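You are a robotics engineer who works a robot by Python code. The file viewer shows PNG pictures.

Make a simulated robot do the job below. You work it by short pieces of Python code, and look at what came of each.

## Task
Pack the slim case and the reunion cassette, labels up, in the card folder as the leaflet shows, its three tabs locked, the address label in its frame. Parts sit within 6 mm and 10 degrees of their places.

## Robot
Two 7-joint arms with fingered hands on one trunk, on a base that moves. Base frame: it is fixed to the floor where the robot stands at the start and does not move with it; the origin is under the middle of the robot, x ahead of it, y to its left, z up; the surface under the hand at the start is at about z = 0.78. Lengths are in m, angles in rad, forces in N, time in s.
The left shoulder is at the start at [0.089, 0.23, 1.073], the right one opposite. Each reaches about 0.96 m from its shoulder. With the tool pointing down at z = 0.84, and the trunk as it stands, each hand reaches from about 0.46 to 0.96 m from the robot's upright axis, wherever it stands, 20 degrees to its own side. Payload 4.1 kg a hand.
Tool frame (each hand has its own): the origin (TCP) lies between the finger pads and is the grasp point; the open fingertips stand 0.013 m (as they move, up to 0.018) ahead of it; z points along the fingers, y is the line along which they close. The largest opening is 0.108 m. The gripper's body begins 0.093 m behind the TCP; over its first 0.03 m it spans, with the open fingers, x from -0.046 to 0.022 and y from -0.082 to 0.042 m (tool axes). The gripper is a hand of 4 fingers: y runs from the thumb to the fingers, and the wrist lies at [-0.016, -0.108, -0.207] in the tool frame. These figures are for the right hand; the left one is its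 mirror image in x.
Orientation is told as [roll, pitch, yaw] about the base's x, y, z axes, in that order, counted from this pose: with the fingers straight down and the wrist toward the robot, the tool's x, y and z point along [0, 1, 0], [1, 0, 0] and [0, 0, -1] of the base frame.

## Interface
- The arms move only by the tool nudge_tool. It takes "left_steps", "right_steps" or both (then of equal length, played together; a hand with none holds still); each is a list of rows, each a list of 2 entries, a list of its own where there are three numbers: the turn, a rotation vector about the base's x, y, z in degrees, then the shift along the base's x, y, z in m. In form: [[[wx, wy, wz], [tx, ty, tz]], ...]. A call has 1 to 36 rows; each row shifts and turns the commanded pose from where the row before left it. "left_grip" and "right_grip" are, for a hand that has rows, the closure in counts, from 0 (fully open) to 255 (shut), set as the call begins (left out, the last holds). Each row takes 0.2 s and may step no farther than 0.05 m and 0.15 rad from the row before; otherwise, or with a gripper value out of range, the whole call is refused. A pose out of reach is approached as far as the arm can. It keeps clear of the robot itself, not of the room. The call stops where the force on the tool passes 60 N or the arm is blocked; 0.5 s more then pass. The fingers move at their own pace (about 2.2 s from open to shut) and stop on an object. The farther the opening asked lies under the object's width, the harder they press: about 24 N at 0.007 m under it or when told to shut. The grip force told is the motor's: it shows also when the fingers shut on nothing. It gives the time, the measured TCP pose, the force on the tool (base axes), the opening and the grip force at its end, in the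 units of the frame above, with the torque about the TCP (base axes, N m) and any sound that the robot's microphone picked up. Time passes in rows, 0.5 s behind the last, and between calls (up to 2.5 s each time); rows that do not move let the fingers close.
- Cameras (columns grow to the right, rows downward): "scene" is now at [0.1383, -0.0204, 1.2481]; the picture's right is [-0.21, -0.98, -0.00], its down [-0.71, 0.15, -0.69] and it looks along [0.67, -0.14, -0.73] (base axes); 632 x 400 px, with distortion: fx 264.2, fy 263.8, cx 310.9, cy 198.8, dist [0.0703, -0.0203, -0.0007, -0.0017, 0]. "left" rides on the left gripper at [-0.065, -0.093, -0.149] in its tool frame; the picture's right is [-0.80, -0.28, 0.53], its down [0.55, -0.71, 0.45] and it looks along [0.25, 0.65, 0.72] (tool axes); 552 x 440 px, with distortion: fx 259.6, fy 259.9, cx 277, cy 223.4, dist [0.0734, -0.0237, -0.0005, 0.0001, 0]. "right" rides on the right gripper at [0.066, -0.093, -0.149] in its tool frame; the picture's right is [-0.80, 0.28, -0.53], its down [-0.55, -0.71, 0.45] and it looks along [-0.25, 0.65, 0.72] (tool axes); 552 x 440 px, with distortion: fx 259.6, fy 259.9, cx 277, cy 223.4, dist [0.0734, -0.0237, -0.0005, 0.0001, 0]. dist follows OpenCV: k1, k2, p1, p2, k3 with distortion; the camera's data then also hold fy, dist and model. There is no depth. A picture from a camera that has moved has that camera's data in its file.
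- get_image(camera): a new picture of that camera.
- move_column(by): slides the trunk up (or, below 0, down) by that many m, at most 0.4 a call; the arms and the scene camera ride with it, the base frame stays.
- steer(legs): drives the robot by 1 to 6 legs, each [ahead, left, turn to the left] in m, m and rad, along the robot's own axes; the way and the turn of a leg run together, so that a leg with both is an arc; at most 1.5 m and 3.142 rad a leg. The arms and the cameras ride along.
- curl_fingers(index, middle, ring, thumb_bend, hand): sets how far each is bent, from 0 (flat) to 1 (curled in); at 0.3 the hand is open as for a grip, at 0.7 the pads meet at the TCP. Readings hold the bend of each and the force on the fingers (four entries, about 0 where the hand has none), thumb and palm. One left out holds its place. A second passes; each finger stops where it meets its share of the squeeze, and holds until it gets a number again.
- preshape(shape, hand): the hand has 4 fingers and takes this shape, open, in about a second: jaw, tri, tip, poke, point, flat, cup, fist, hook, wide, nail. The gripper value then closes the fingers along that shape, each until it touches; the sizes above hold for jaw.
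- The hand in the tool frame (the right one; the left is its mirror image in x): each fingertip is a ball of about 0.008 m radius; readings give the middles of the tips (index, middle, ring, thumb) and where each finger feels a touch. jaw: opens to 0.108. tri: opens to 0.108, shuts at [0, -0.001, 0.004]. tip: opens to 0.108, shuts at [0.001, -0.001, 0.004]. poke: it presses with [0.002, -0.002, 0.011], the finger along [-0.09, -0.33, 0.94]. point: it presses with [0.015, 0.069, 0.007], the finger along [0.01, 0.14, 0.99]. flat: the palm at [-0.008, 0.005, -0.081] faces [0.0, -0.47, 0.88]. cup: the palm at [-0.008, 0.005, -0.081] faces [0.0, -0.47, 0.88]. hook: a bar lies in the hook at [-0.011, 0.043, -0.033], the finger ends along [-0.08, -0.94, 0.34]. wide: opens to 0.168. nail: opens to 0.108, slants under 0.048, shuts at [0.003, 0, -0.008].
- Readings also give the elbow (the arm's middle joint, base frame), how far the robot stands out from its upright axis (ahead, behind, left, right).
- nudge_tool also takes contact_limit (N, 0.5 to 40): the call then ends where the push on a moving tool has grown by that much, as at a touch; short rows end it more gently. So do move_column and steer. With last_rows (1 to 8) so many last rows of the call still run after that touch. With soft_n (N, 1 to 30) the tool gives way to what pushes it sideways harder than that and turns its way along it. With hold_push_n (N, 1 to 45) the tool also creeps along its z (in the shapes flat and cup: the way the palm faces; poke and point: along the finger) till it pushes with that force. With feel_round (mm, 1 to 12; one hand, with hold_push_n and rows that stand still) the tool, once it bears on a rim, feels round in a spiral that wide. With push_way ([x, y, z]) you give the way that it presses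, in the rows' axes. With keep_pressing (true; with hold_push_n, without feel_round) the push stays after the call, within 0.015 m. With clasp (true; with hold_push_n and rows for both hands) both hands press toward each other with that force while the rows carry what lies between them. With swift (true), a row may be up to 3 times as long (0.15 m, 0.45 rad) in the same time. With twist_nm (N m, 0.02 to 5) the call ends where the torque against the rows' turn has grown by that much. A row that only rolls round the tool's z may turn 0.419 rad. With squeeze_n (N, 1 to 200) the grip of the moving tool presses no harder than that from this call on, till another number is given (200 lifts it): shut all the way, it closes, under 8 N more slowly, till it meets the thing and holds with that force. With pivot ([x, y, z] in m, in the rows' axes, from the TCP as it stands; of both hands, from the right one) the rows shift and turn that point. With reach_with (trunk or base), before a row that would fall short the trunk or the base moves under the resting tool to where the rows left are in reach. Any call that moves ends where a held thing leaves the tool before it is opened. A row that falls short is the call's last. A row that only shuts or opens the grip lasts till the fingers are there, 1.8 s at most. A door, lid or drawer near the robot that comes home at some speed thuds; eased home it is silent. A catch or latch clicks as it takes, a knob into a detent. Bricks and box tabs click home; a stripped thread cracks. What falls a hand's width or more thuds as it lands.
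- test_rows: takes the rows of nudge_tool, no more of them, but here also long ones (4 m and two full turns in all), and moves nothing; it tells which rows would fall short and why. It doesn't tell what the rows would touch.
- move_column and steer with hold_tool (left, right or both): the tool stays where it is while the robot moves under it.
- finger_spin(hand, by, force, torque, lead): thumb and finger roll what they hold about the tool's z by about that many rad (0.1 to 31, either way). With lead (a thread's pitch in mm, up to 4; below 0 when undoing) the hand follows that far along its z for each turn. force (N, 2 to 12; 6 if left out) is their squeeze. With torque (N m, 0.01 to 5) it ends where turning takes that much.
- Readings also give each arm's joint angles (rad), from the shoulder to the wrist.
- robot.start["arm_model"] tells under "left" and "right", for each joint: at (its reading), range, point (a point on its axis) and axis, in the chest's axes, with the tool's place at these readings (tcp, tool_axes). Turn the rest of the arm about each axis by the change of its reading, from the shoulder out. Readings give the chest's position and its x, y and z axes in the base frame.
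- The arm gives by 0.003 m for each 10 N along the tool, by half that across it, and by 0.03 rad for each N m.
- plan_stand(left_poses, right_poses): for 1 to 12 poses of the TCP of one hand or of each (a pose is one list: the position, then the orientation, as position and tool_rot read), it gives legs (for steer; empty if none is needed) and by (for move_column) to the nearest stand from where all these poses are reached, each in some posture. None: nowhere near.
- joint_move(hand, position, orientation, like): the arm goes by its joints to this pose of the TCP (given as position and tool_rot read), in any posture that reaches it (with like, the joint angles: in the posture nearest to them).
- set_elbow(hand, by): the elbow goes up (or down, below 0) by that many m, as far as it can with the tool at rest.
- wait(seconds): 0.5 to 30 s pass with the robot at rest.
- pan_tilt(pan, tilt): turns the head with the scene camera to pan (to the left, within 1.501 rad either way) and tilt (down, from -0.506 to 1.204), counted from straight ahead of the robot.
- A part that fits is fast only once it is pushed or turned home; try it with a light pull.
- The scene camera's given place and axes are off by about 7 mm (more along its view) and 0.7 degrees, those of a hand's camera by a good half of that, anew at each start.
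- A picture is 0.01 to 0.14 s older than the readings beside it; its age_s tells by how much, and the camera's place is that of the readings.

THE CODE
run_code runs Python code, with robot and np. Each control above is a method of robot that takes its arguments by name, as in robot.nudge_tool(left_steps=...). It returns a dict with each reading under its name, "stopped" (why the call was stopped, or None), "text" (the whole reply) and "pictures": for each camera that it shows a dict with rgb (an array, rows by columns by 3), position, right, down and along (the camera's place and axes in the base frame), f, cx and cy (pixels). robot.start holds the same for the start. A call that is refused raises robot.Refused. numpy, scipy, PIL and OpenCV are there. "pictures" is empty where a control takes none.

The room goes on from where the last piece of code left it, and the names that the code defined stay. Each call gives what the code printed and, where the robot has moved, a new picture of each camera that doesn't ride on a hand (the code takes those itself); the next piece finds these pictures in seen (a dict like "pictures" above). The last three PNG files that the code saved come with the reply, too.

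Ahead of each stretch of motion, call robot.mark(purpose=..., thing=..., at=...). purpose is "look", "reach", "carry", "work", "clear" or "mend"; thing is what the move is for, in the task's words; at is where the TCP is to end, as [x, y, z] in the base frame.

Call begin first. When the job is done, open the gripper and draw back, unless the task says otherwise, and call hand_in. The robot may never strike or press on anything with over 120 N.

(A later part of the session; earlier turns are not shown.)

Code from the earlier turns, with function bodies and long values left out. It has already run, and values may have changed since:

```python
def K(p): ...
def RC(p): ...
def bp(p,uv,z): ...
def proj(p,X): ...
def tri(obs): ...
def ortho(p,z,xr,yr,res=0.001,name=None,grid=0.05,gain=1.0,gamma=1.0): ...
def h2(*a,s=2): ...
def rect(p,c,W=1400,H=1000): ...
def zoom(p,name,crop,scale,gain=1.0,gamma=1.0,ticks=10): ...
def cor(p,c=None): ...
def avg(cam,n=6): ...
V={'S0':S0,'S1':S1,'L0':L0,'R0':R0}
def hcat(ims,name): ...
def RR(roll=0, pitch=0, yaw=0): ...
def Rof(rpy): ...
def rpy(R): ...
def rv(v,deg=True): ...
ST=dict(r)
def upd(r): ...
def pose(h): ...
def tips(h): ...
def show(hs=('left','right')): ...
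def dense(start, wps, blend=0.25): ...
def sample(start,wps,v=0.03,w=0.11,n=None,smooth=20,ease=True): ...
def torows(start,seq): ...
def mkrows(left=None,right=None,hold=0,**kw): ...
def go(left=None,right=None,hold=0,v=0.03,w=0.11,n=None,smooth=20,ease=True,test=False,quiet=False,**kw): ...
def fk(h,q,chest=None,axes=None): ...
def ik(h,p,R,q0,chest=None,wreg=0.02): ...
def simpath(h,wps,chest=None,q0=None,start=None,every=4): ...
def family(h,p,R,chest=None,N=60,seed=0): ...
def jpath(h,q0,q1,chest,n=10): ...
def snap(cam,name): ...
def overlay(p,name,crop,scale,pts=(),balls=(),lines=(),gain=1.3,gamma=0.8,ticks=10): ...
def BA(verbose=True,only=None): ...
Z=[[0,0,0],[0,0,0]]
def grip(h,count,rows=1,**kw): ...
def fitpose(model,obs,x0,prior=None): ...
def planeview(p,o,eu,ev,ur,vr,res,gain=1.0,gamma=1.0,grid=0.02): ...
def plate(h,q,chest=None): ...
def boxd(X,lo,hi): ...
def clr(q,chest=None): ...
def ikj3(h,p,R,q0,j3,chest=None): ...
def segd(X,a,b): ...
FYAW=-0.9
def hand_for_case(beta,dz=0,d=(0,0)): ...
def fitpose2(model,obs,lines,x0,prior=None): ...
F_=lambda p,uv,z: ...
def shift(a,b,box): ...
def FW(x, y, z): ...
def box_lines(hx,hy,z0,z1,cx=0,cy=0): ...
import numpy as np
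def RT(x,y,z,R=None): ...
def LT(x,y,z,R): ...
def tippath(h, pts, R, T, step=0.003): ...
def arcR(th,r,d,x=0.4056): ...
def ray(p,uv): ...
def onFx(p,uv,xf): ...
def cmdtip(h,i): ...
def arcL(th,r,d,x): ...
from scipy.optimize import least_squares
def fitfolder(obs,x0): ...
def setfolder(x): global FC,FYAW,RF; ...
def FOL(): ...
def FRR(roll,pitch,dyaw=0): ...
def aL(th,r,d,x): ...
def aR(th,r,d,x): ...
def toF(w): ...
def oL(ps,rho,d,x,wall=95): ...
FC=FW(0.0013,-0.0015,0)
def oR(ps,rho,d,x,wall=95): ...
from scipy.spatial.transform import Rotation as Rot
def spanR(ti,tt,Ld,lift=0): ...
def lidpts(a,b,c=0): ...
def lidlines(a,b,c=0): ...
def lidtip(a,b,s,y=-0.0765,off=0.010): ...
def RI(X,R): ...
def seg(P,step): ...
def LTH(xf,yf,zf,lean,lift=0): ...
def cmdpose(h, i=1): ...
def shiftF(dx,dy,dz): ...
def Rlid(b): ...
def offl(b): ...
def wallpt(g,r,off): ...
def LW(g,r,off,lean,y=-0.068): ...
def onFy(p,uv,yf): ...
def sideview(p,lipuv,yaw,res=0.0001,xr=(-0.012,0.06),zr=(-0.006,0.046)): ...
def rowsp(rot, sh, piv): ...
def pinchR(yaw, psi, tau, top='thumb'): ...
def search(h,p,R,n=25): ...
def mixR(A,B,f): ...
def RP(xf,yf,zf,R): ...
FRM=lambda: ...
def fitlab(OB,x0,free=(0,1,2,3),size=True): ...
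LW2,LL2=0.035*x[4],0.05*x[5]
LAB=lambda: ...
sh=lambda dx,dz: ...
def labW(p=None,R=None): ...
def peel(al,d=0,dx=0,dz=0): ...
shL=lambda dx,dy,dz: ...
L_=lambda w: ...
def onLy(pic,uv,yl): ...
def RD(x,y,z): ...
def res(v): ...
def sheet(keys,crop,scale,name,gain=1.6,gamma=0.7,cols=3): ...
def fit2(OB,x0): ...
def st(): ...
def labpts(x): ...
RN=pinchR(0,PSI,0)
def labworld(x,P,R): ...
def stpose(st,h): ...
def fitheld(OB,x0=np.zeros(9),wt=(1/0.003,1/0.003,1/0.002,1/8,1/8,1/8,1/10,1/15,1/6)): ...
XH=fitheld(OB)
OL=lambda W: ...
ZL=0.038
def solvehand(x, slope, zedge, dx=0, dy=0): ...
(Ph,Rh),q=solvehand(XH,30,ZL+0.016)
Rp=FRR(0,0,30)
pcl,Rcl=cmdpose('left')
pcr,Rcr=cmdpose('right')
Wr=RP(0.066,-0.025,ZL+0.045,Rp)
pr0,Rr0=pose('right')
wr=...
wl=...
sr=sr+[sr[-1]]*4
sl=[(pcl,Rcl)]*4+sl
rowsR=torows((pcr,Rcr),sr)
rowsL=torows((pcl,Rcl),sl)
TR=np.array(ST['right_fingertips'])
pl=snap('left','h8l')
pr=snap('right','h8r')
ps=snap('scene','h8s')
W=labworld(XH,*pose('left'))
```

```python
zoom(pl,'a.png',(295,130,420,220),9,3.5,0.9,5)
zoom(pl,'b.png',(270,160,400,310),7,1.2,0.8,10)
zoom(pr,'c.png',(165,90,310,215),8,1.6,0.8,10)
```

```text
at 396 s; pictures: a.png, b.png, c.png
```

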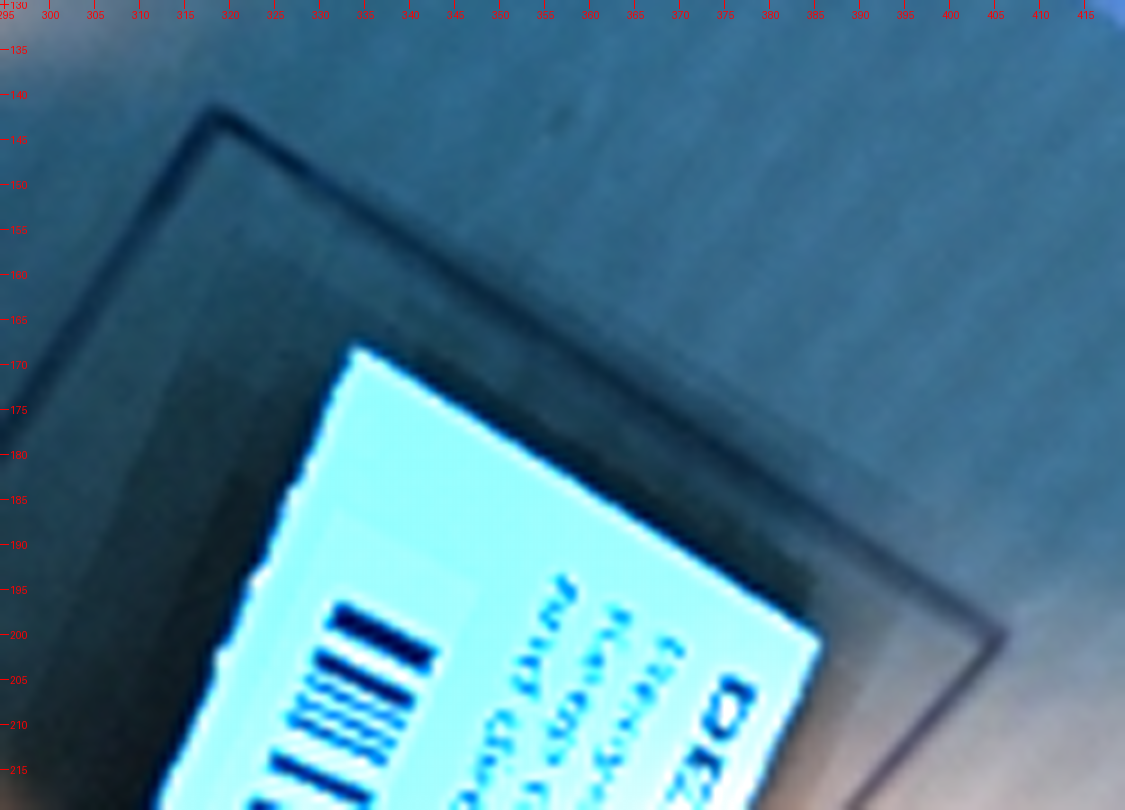

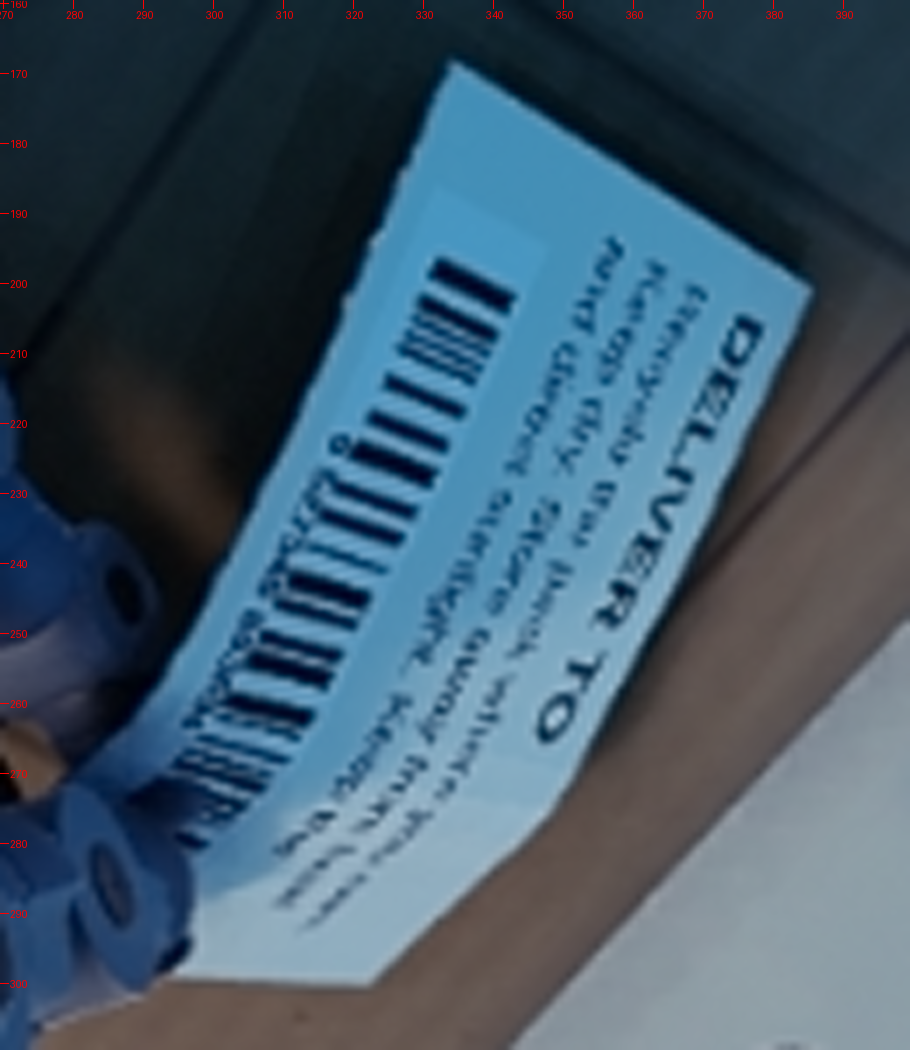

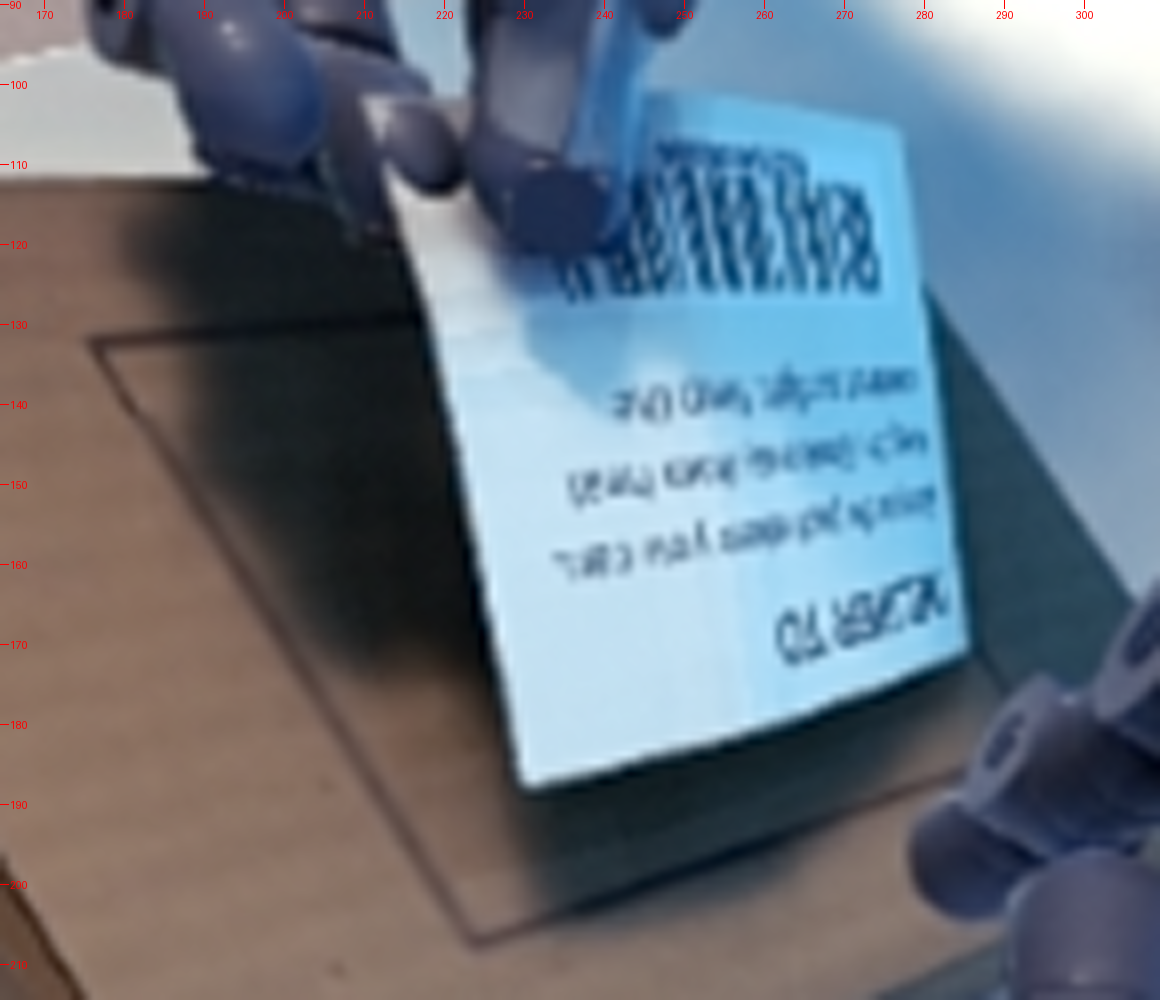

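```python
FCN=dict(NL=FW(-0.0425,0.055,ZL),FL=FW(0.0425,0.055,ZL),NR=FW(-0.0425,-0.055,ZL),FR=FW(0.0425,-0.055,ZL))
def bias(p,obs):
    d=np.array([np.array(u)-proj(p,FCN[k])[0] for k,u in obs.items()]); print('bias',d.round(1).tolist()); return d.mean(0)
bl=bias(pl,dict(NL=(318.3,142.3),FL=(405.5,200.2))); br=bias(pr,dict(NR=(176.4,132.5),FR=(224.2,207.2)))
def tri2(pl,ul,pr,ur):
    o=least_squares(lambda X:np.r_[proj(pl,X)[0]-(np.array(ul)-bl),proj(pr,X)[0]-(np.array(ur)-br)],FW(0,0,0.05),x_scale=1e-3)
    return toF(o.x).round(4),o.fun.round(1)
for n,ul,ur in [('NL',(334,167.8),(277,105.8)),('FL',(385.6,200.8),(285.6,170.7)),('FR',(322.6,300.5),(229.8,188.3))]: print(n,*tri2(pl,ul,pr,ur))
OB=[('h8l',np.array(u)-bl,n) for n,u in dict(NL=(334,167.8),FL=(385.6,200.8),FR=(322.6,300.5),FK=(348,276)).items()]+[('h8r',np.array(u)-br,n) for n,u in dict(NR=(209.6,101.3),FR=(229.8,188.3),FL=(285.6,170.7),NL=(277,105.8)).items()]
XH2=fitheld(OB,XH)
W=labworld(XH2,*pose('left')); print({k:toF(v).round(4).tolist() for k,v in W.items()}); print('tips',[toF(t).round(4).tolist() for t in tips('left')], toF(pose('left')[0]))
```

```text
bias [[1.0, -2.4], [0.2, -2.1]]
bias [[3.9, 0.0], [3.2, -1.1]]
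NL [-0.0316  0.0487  0.0783] [-0.6 -0.   1.   0.4]
FL [0.0275 0.0461 0.0411] [-0.9 -0.1  1.4  0.5]
FR [ 0.0342 -0.052   0.0562] [-0.6  0.   0.5  0.3]
[ 3.80000e-03 -1.70000e-03 -3.00000e-04 -6.67190e+00 -7.59960e+00
 -6.38880e+00  1.06489e+01  1.95986e+01  2.00270e+00] res [-1.3  1.3 -0.9  1.2 -0.4 -1.3 -0.  -1.4  0.3 -0.6  1.7 -0.9  1.8  1.3
  0.8  0.8]
{'NR': [-0.0278, -0.048, 0.0897], 'HR': [-0.0061, -0.0492, 0.0812], 'FR': [0.0336, -0.0509, 0.0564], 'FK': [0.036, -0.0179, 0.0579], 'FK2': [0.0324, 0.014, 0.05], 'FL': [0.0281, 0.0455, 0.0411], 'HL': [-0.0116, 0.0472, 0.0658], 'NL': [-0.0314, 0.048, 0.0782], 'NK2': [-0.0272, 0.0165, 0.0871]}
tips [[-0.0161, -0.0222, 0.0838], [-0.0239, -0.0416, 0.0823], [-0.0308, -0.0571, 0.0878], [-0.0159, -0.0317, 0.093]] [-0.0207737  -0.03223187  0.0898    ]
at 396 s; pictures: none, as the robot has not moved
```

```python
(PA,RA),q=solvehand(XH2,32,ZL+0.006); print(q.round(4))
print({k:toF(v).round(4).tolist() for k,v in labworld(XH2,PA,RA).items()})
XB=XH2.copy(); XB[6]=-33; XB[7]=0; XB[8]=0
(PB,RB),qb=solvehand(XB,12,ZL+0.0005,dx=0.0005); print(qb.round(4))
print({k:toF(v).round(4).tolist() for k,v in labworld(XB,PB,RB).items()})
TL=np.array(ST['left_fingertips']); print('tips B',[toF(PB+RB@t).round(4).tolist() for t in TL])
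pcl,Rcl=cmdpose('left'); print('cmd-meas',(pcl-pose('left')[0]).round(4), np.degrees(Rot.from_matrix(Rcl@pose('left')[1].T).as_rotvec()).round(2))
go(left=[(PA,RA),(PB,RB)],test=True)
robot.mark(purpose='carry',thing='address label: far edge over its place in the frame',at=PA.tolist())
r=go(left=[(PA,RA)],v=0.004,w=0.05,hold=3,quiet=True); show('left')
pl=snap('left','h9l'); pr=snap('right','h9r')
W=labworld(XH2,*pose('left'))
overlay(pl,'a.png',(270,130,430,320),6,lines=OL(W),gain=1.8)
overlay(pr,'b.png',(165,80,315,225),7,lines=OL(W),gain=1.6)
```

```text
[-1.84000e-02 -3.27000e-02  8.00000e-02  2.30247e+01  2.69232e+01
  6.50160e+00]
{'NR': [-0.0263, -0.0478, 0.0774], 'HR': [-0.0046, -0.0489, 0.0688], 'FR': [0.0351, -0.0489, 0.044], 'FK': [0.0393, -0.0168, 0.0507], 'FK2': [0.0375, 0.0161, 0.0478], 'FL': [0.0351, 0.0489, 0.044], 'HL': [-0.0046, 0.0489, 0.0688], 'NL': [-0.0244, 0.0489, 0.0812], 'NK2': [-0.0221, 0.0161, 0.085]}
[-2.15000e-02 -3.34000e-02  6.18000e-02  1.49494e+01  5.17267e+01
  1.10191e+01]
{'NR': [-0.0267, -0.0496, 0.0648], 'HR': [-0.0102, -0.0496, 0.0482], 'FR': [0.0356, -0.0496, 0.0385], 'FK': [0.0356, -0.0165, 0.0385], 'FK2': [0.0356, 0.0165, 0.0385], 'FL': [0.0356, 0.0496, 0.0385], 'HL': [-0.0102, 0.0496, 0.0482], 'NL': [-0.0331, 0.0496, 0.0531], 'NK2': [-0.0331, 0.0165, 0.0531]}
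tips B [[-0.0205, -0.0233, 0.0543], [-0.0266, -0.0433, 0.0564], [-0.0294, -0.0589, 0.0644], [-0.0159, -0.0324, 0.0628]]
cmd-meas [-0.0002 -0.0012  0.0022] [-1.17  0.07 -1.86]
8 rows: every row is in reach
left fingertips at the last pose, as now bent (base frame): [[0.39, -0.595, 0.838], [0.379, -0.613, 0.841], [0.372, -0.628, 0.849], [0.392, -0.605, 0.847]]
t 398.6 stopped None base [-0.1063, -0.5288, -0.007] chest [-0.1017, -0.5305, 1.1959]
left pos [0.3892, -0.6042, 0.865] rpy [-14.4  54.9 129.2] F [-0.1, 0.1, 0.2] M [-0.01, 0.01, -0.04] w 0.0 gf 24.5 jaw
   elbow [0.3303, -0.2428, 1.058] q [1.107, 0.398, -1.197, 1.927, -2.311, 1.634, 0.922] ff [12.8, 7.4, 0.0, 0.0, 19.4, 0.1]
   tips [[0.396, -0.5963, 0.8601], [0.3834, -0.6096, 0.8568], [0.3723, -0.6243, 0.8592], [0.3938, -0.6057, 0.8682]]
  >> left_mean force: [0.16, -0.26, -0.17]
  >> left_touch: [[-0.0091, 0.0006, 0.0026], [0.0089, 0.0005, 0.0017], -, [-0.0027, -0.0003, 0.003]]
  >> right_mean force: [-0.14, 0.16, -0.16]
  >> left joints allow a turn about the tool's z of: [2.443, -3.316]
at 399 s; pictures: scene, a.png, b.png
```

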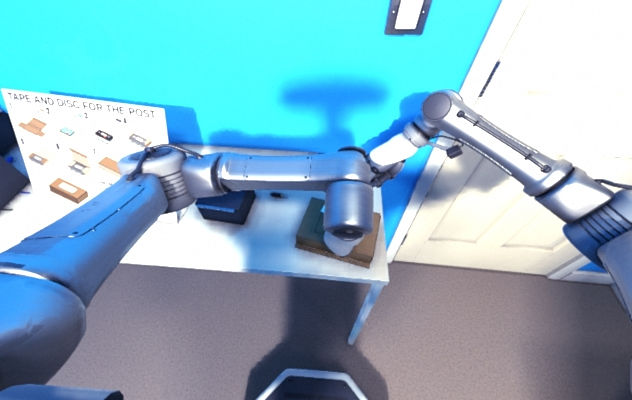

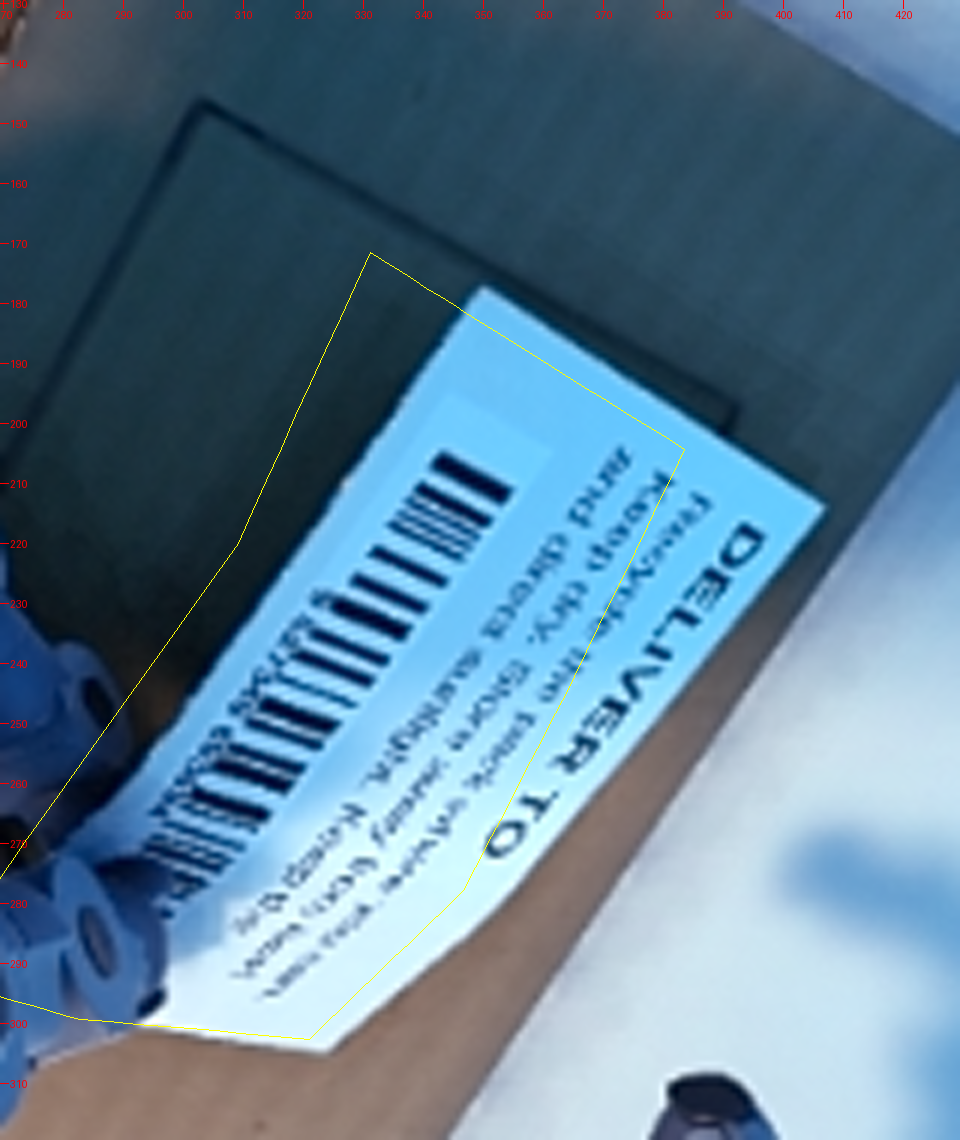

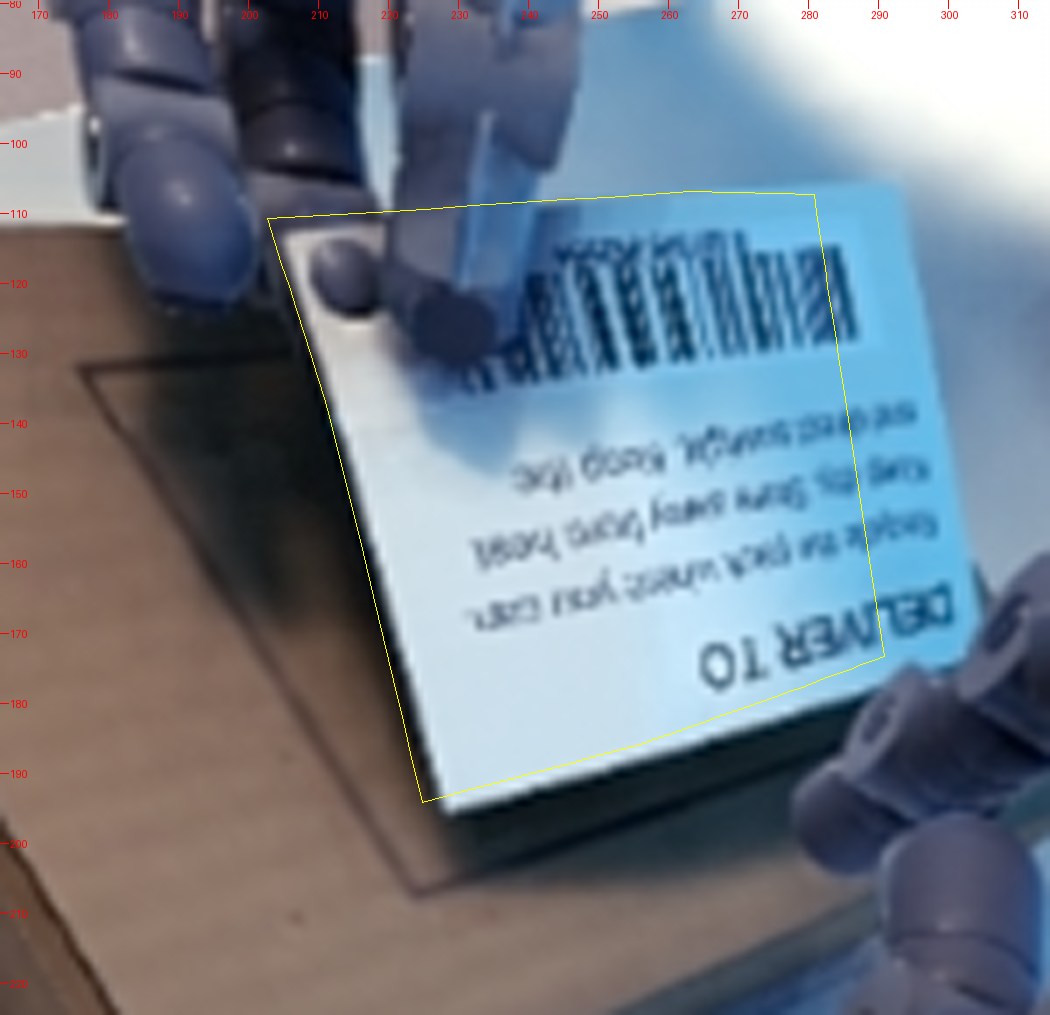

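```python
ks=[]
for i in range(3):
    upd(robot.wait(seconds=0.5+0.1*i)); snap('left','i%dl'%i); snap('right','i%dr'%i); ks.append('i%dl'%i); print(ST['t'],ST['left_position'],ST['left_contact_force'],ST['left_finger forces'])
sheet(['h9l']+ks,(270,130,430,320),3.5,'a.png',1.8,0.8,2)
```

```text
399.1 [0.3893, -0.6042, 0.8649] [0.0, 0.6, -0.9] [12.3, 7.3, 0.0, 0.0, 19.0, 0.0]
399.7 [0.3893, -0.6042, 0.8649] [0.3, 0.8, -0.3] [11.8, 7.1, 0.0, 0.1, 18.6, 0.0]
400.4 [0.3893, -0.6042, 0.865] [0.1, -0.7, 0.2] [11.8, 7.1, 0.0, 0.0, 18.6, 0.0]
at 400 s; pictures: scene, a.png
```

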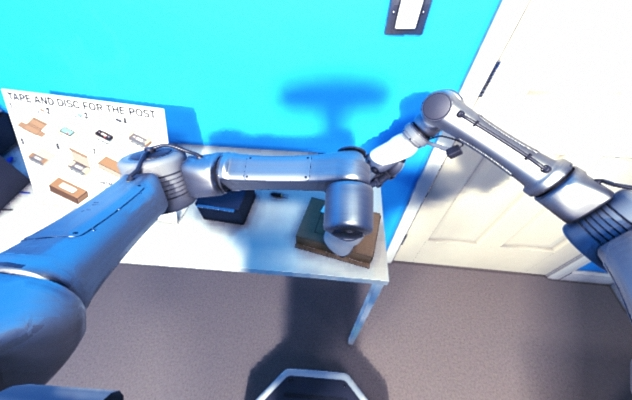

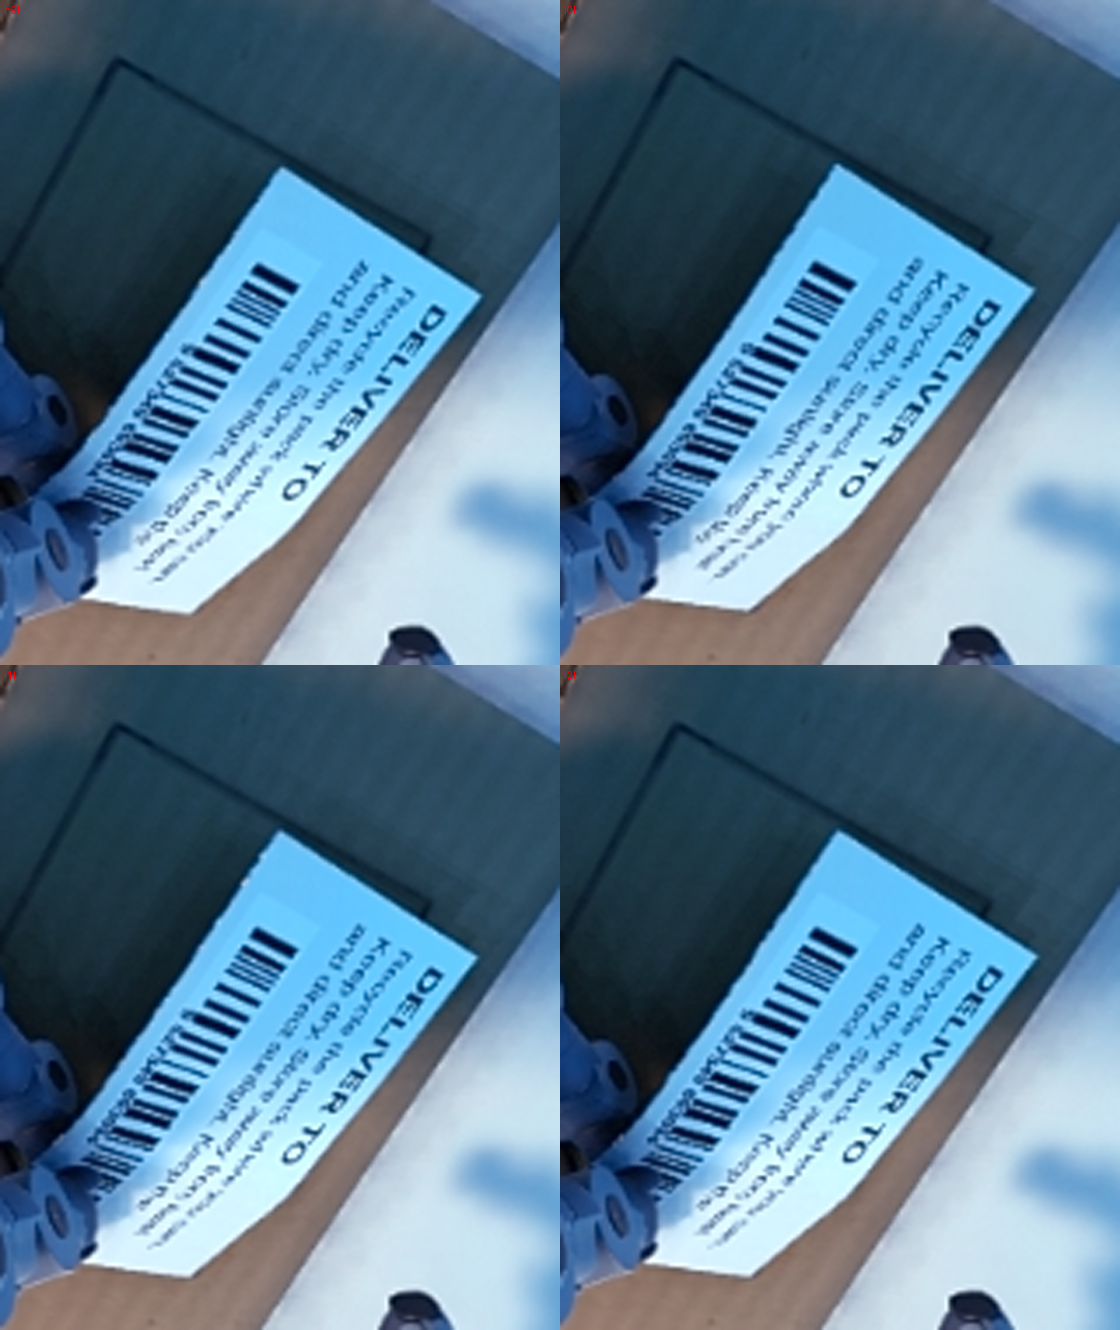

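```python
pl=V['i2l']; pr=V['i2r']
zoom(pl,'a.png',(290,135,420,230),9,2.6,0.9,5)
zoom(pl,'b.png',(285,255,375,315),10,1.2,0.9,5)
zoom(pr,'c.png',(165,95,315,215),8,1.5,0.8,10)
```

```text
at 400 s; pictures: a.png, b.png, c.png
```

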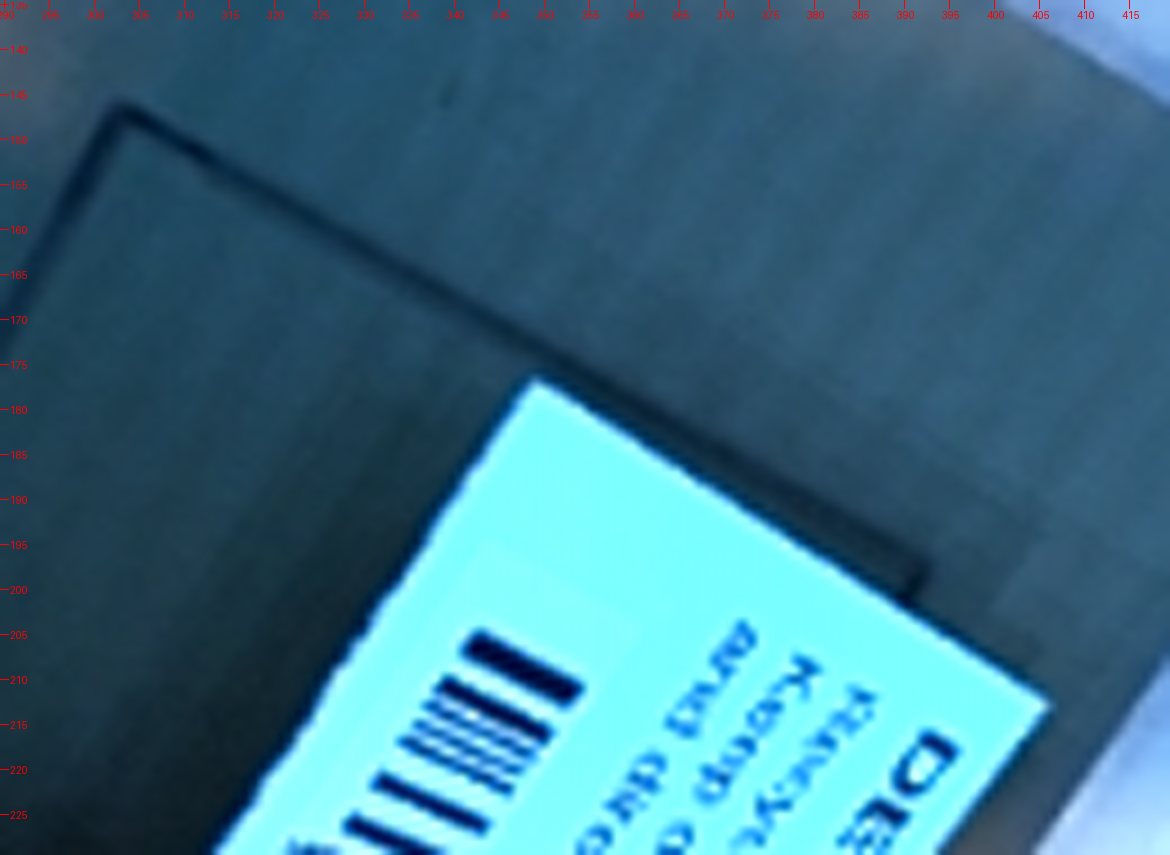

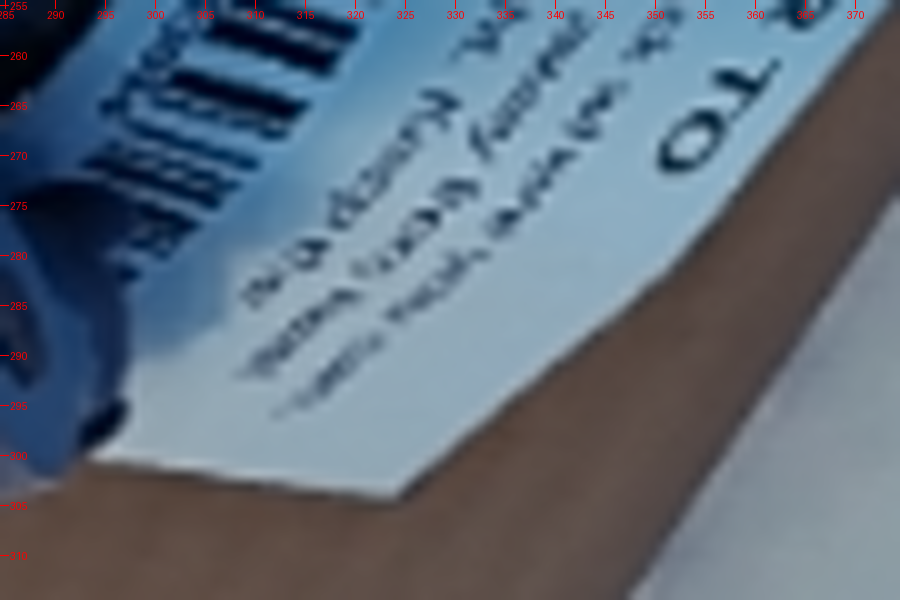

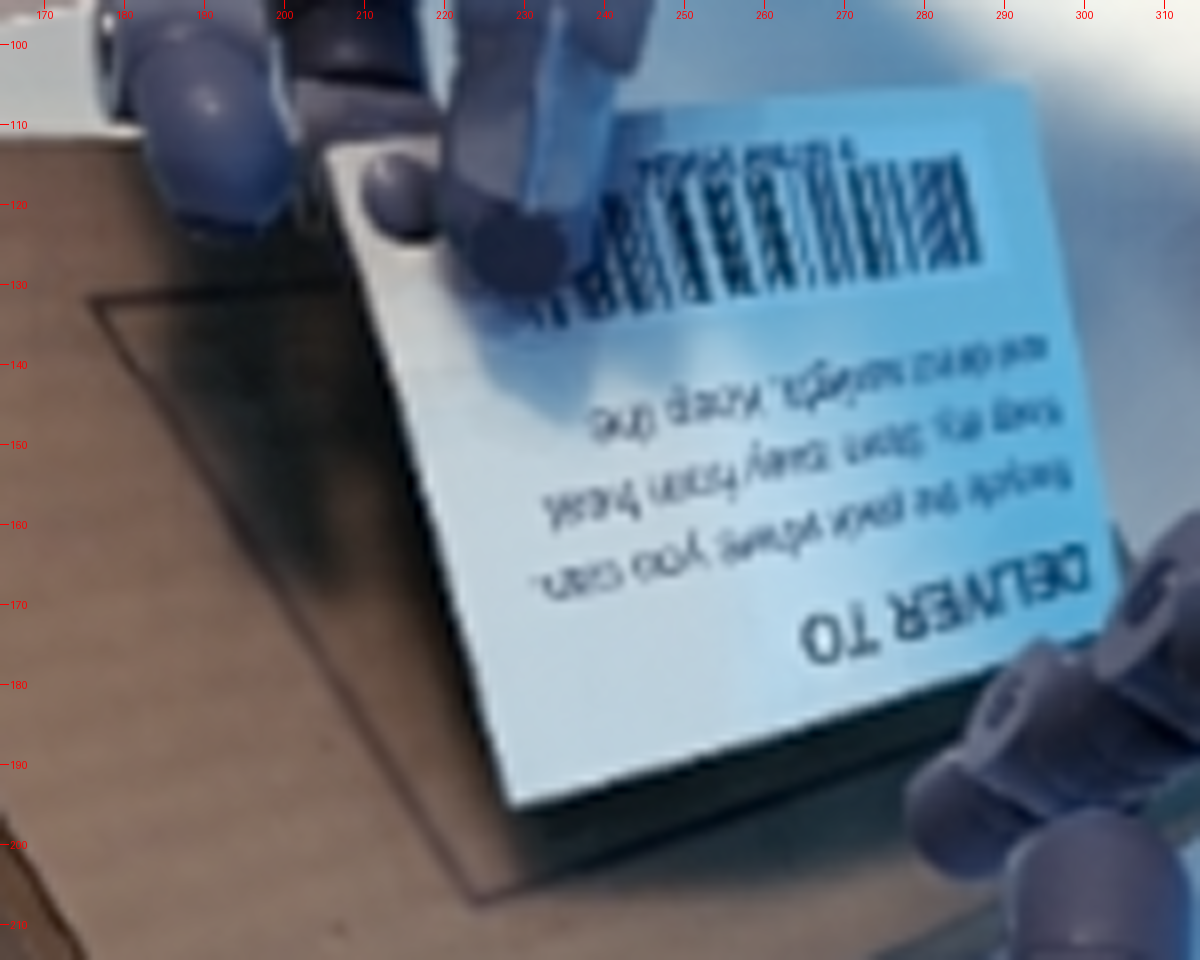

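```python
bl=bias(pl,dict(NL=(303,146.7),FL=(392,197.3))); br=bias(pr,dict(NR=(176.2,132.2),FR=(224.3,207.2)))
UL=dict(NL=(348.9,176.3),FL=(406.2,212.9),FR=(324.3,304.5),FK=(351.5,281.8)); UR=dict(NR=(205,113),FR=(228.5,196),NL=(293,105),FL=(305.5,173))
for n in ('NL','FL','FR'): print(n,*tri2(pl,UL[n],pr,UR[n]))
OB=[('i2l',np.array(u)-bl,n) for n,u in UL.items()]+[('i2r',np.array(u)-br,n) for n,u in UR.items()]
XH3=fitheld(OB,XH)
W=labworld(XH3,*pose('left')); print({k:toF(v).round(4).tolist() for k,v in W.items()}); print('tips',[toF(t).round(4).tolist() for t in tips('left')], toF(pose('left')[0]))
(PA,RA),q=solvehand(XH3,28,ZL+0.003); print('A',q.round(4))
XB=XH3.copy(); XB[6]=-33; XB[7]=0; XB[8]=0
(PB,RB),qb=solvehand(XB,12,ZL+0.0005,dx=0.0005); print('B',qb.round(4))
print({k:toF(v).round(4).tolist() for k,v in labworld(XB,PB,RB).items()})
print('tips B',[toF(PB+RB@t).round(4).tolist() for t in TL])
pcl,Rcl=cmdpose('left'); print('cmd-meas',(pcl-pose('left')[0]).round(4), np.degrees(Rot.from_matrix(Rcl@pose('left')[1].T).as_rotvec()).round(2))
```

```text
bias [[1.2, -2.5], [0.4, -1.9]]
bias [[3.6, -0.1], [3.2, -0.9]]
NL [-0.0165  0.0484  0.0947] [-0.6  0.   1.   0.4]
FL [0.0458 0.0475 0.0614] [-0.9 -0.   1.5  0.3]
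FR [ 0.0373 -0.0518  0.0482] [-0.3  0.   0.3  0.1]
[ 5.00000e-03 -2.30000e-03 -7.00000e-04 -3.17730e+00 -8.79670e+00
 -6.25280e+00  6.72830e+00  1.14862e+01  1.57760e+00] res [-1.3  0.9 -1.4  1.6  0.1 -0.9  0.1 -0.9  0.8 -0.6  1.5 -1.   0.7  1.
  1.6  0.4]
{'NR': [-0.0264, -0.0486, 0.0787], 'HR': [-0.0046, -0.0499, 0.0704], 'FR': [0.037, -0.0508, 0.0488], 'FK': [0.0421, -0.0192, 0.0573], 'FK2': [0.0442, 0.0137, 0.06], 'FL': [0.0459, 0.0466, 0.0619], 'HL': [0.0044, 0.0475, 0.0835], 'NL': [-0.0164, 0.048, 0.0943], 'NK2': [-0.0181, 0.015, 0.0924]}
tips [[-0.0142, -0.0242, 0.0784], [-0.0232, -0.0402, 0.0751], [-0.0303, -0.0571, 0.0775], [-0.0139, -0.0338, 0.0865]] [-0.01880776 -0.03349087  0.0833    ]
A [-2.19000e-02 -3.27000e-02  7.39000e-02  1.46237e+01  2.87668e+01
  7.62320e+00]
B [-2.20000e-02 -3.28000e-02  6.30000e-02  1.14032e+01  5.31622e+01
  1.08322e+01]
{'NR': [-0.0267, -0.0496, 0.0648], 'HR': [-0.0102, -0.0496, 0.0482], 'FR': [0.0356, -0.0496, 0.0385], 'FK': [0.0356, -0.0165, 0.0385], 'FK2': [0.0356, 0.0165, 0.0385], 'FL': [0.0356, 0.0496, 0.0385], 'HL': [-0.0102, 0.0496, 0.0482], 'NL': [-0.0331, 0.0496, 0.0531], 'NK2': [-0.0331, 0.0165, 0.0531]}
tips B [[-0.0215, -0.023, 0.0551], [-0.0267, -0.0432, 0.0581], [-0.0286, -0.0586, 0.0668], [-0.0163, -0.0316, 0.0639]]
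cmd-meas [ 0.0004 -0.0013 -0.0011] [-1.84 -2.07 -2.62]
at 400 s; pictures: scene
```

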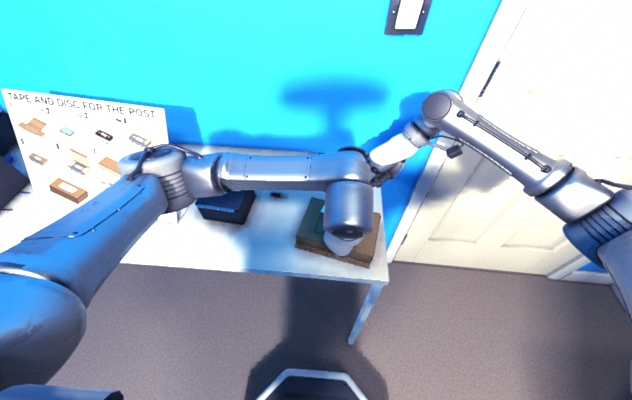

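```python
r=go(left=[(PA,RA)],v=0.003,w=0.04,hold=4,quiet=True); show('left'); print(toF(pose('left')[0]).round(4))
pl=snap('left','i3l'); pr=snap('right','i3r')
W=labworld(XH3,*pose('left'))
overlay(pl,'a.png',(285,125,425,315),6,lines=OL(W),gain=2.0)
overlay(pr,'b.png',(165,95,315,215),8,lines=OL(W),gain=1.5)
```

```text
t 403.1 stopped None base [-0.1063, -0.5288, -0.007] chest [-0.1018, -0.5304, 1.1959]
left pos [0.3867, -0.6042, 0.8545] rpy [ -1.8  58.1 144.5] F [0.1, -0.5, -0.1] M [-0.02, 0.01, -0.01] w 0.0 gf 23.8 jaw
   elbow [0.3194, -0.2241, 1.032] q [1.03, 0.424, -1.159, 1.948, -2.335, 1.557, 0.991] ff [11.8, 7.3, 0.0, 0.0, 19.1, 0.0]
   tips [[0.3926, -0.5964, 0.8483], [0.381, -0.6111, 0.8473], [0.3714, -0.6262, 0.8521], [0.3916, -0.6049, 0.8577]]
  >> left_mean force: [-0.43, -0.11, 0.27]
  >> left_touch: [[-0.0088, 0.0009, 0.0023], [0.0093, 0.0015, 0.0018], -, [-0.0022, -0.0004, 0.0029]]
  >> right_mean force: [0.07, -0.13, -0.11]
  >> left joints allow a turn about the tool's z of: [2.269, -3.142]
[-0.0213 -0.0341  0.0728]
at 403 s; pictures: scene, a.png, b.png
```

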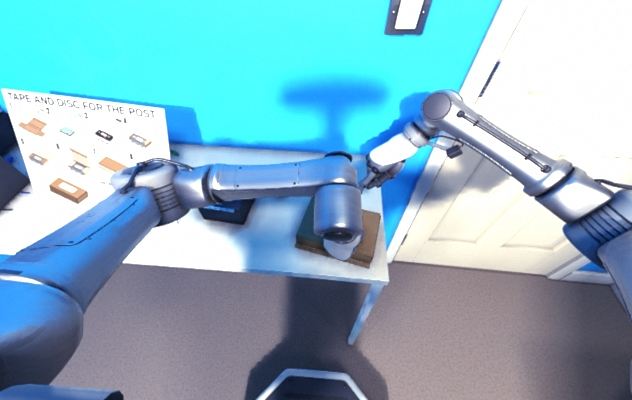

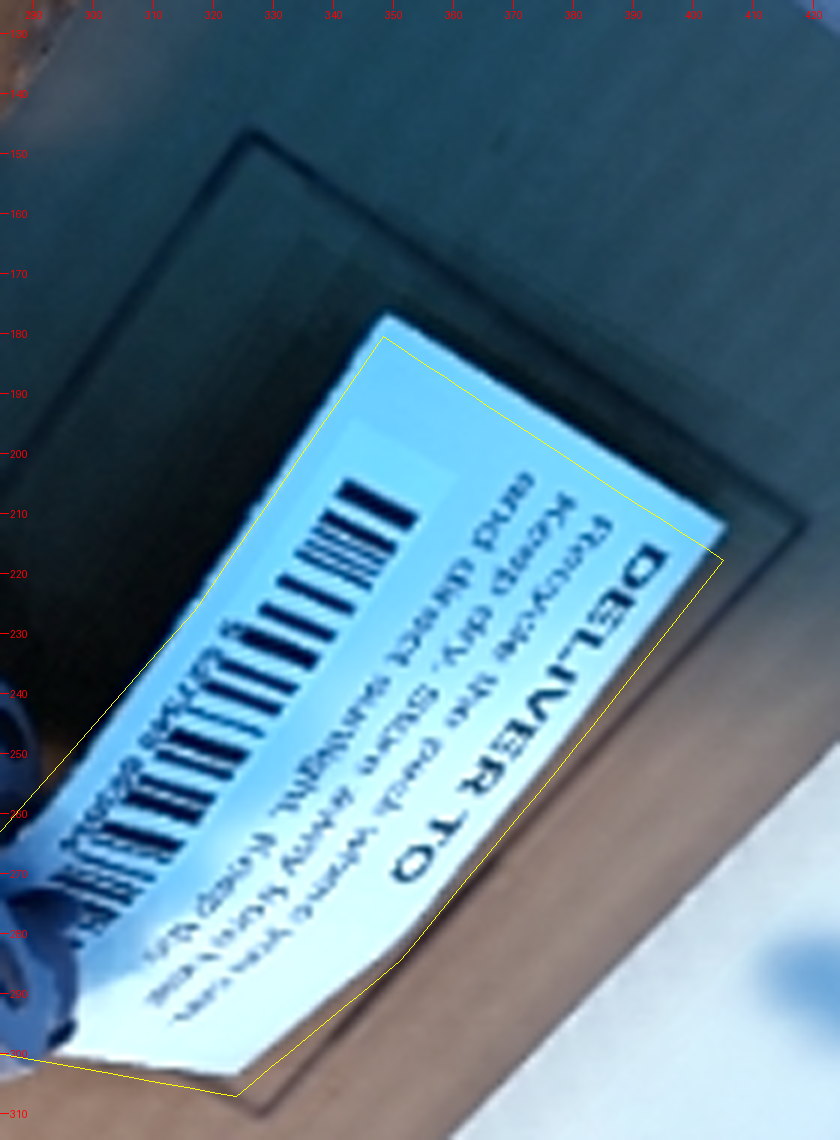

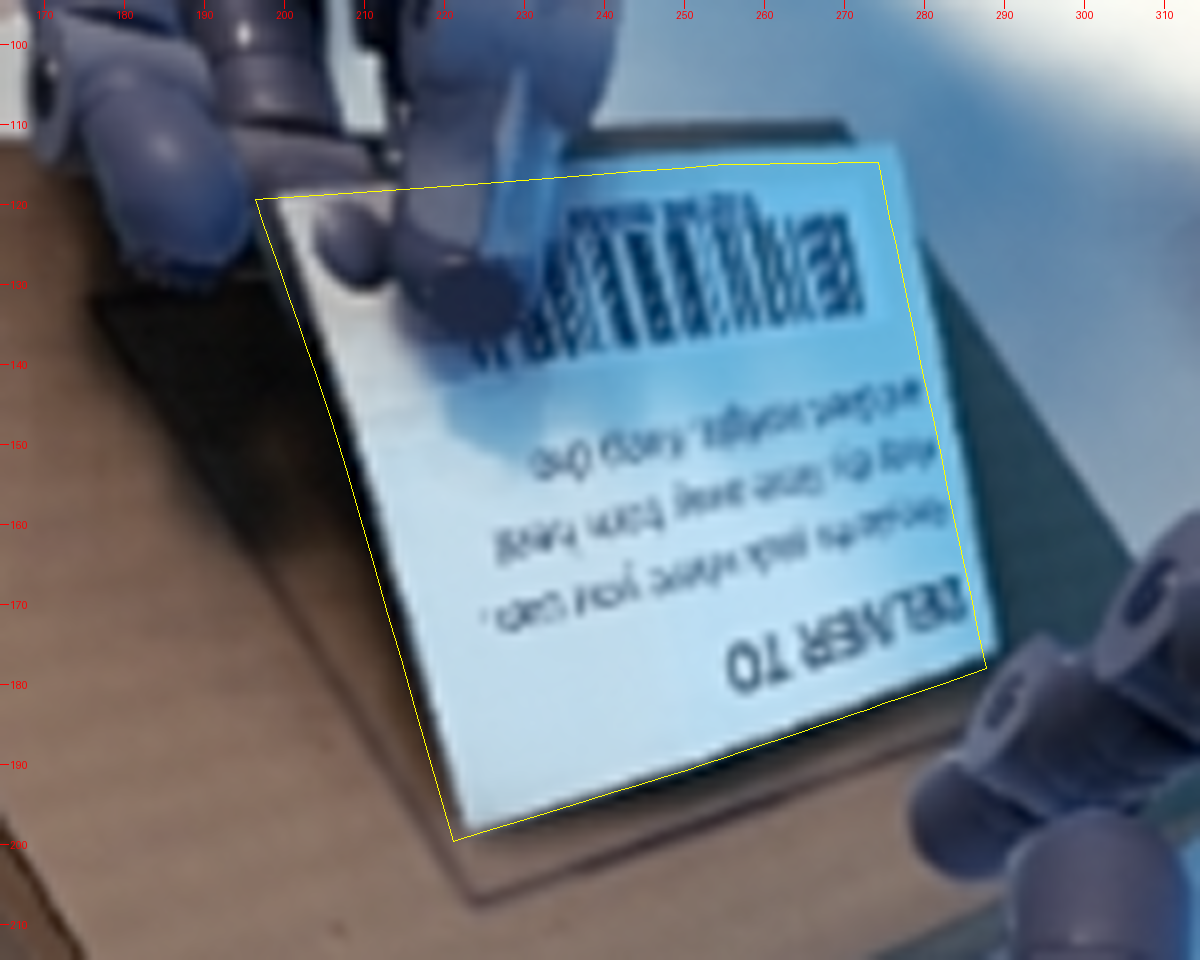

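```python
bl=bias(pl,dict(NL=(326.2,146.8),FL=(418.3,211.5),FR=(328,310.3))); br=bias(pr,dict(NR=(176.2,132.2),FR=(224.3,207.3)))
UL=dict(NL=(348.8,176.4),FL=(405.5,212),FR=(324,303.8)); UR=dict(NR=(198.5,119),FR=(223,198.3),NL=(276.5,112.3),FL=(289.3,176))
for n in ('NL','FL','FR'): print(n,*tri2(pl,UL[n],pr,UR[n]))
for z in (0.038,0.041):
    print(z,'left',F_(pl,[np.array(UL['FL'])-bl,np.array(UL['FR'])-bl],FC[2]+z),'right',F_(pr,[np.array(UR['FL'])-br,np.array(UR['FR'])-br],FC[2]+z))
print('frame from left',F_(pl,[(326.2,146.8),(418.3,211.5),(328,310.3)],FC[2]+ZL),'from right',F_(pr,[(176.2,132.2),(224.3,207.3)],FC[2]+ZL))
print('raw left',F_(pl,[UL['FL'],UL['FR']],FC[2]+0.04),'raw right',F_(pr,[UR['FL'],UR['FR']],FC[2]+0.04))
```

```text
bias [[1.7, -2.2], [0.6, -1.9], [0.7, -2.3]]
bias [[3.7, -0.2], [3.3, -0.9]]
NL [-0.0273  0.0486  0.0734] [-0.6 -0.   1.2  0.4]
FL [0.0342 0.0492 0.0388] [-0.7 -0.1  1.3  0.3]
FR [ 0.0343 -0.0512  0.039 ] [-0.5  0.   0.5  0.2]
0.038 left [[0.0351, 0.0494], [0.0353, -0.0515]] right [[0.0329, 0.0485], [0.0335, -0.0508]]
0.041 left [[0.0334, 0.0495], [0.0336, -0.0499]] right [[0.0341, 0.0447], [0.0347, -0.053]]
frame from left [[-0.0424, 0.0568], [0.0418, 0.0563], [0.0415, -0.0527]] from right [[-0.0424, -0.0513], [0.0428, -0.0513]]
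raw left [[0.0334, 0.0511], [0.0336, -0.0482]] raw right [[0.0345, 0.0521], [0.0349, -0.0486]]
at 403 s; pictures: none, as the robot has not moved
```

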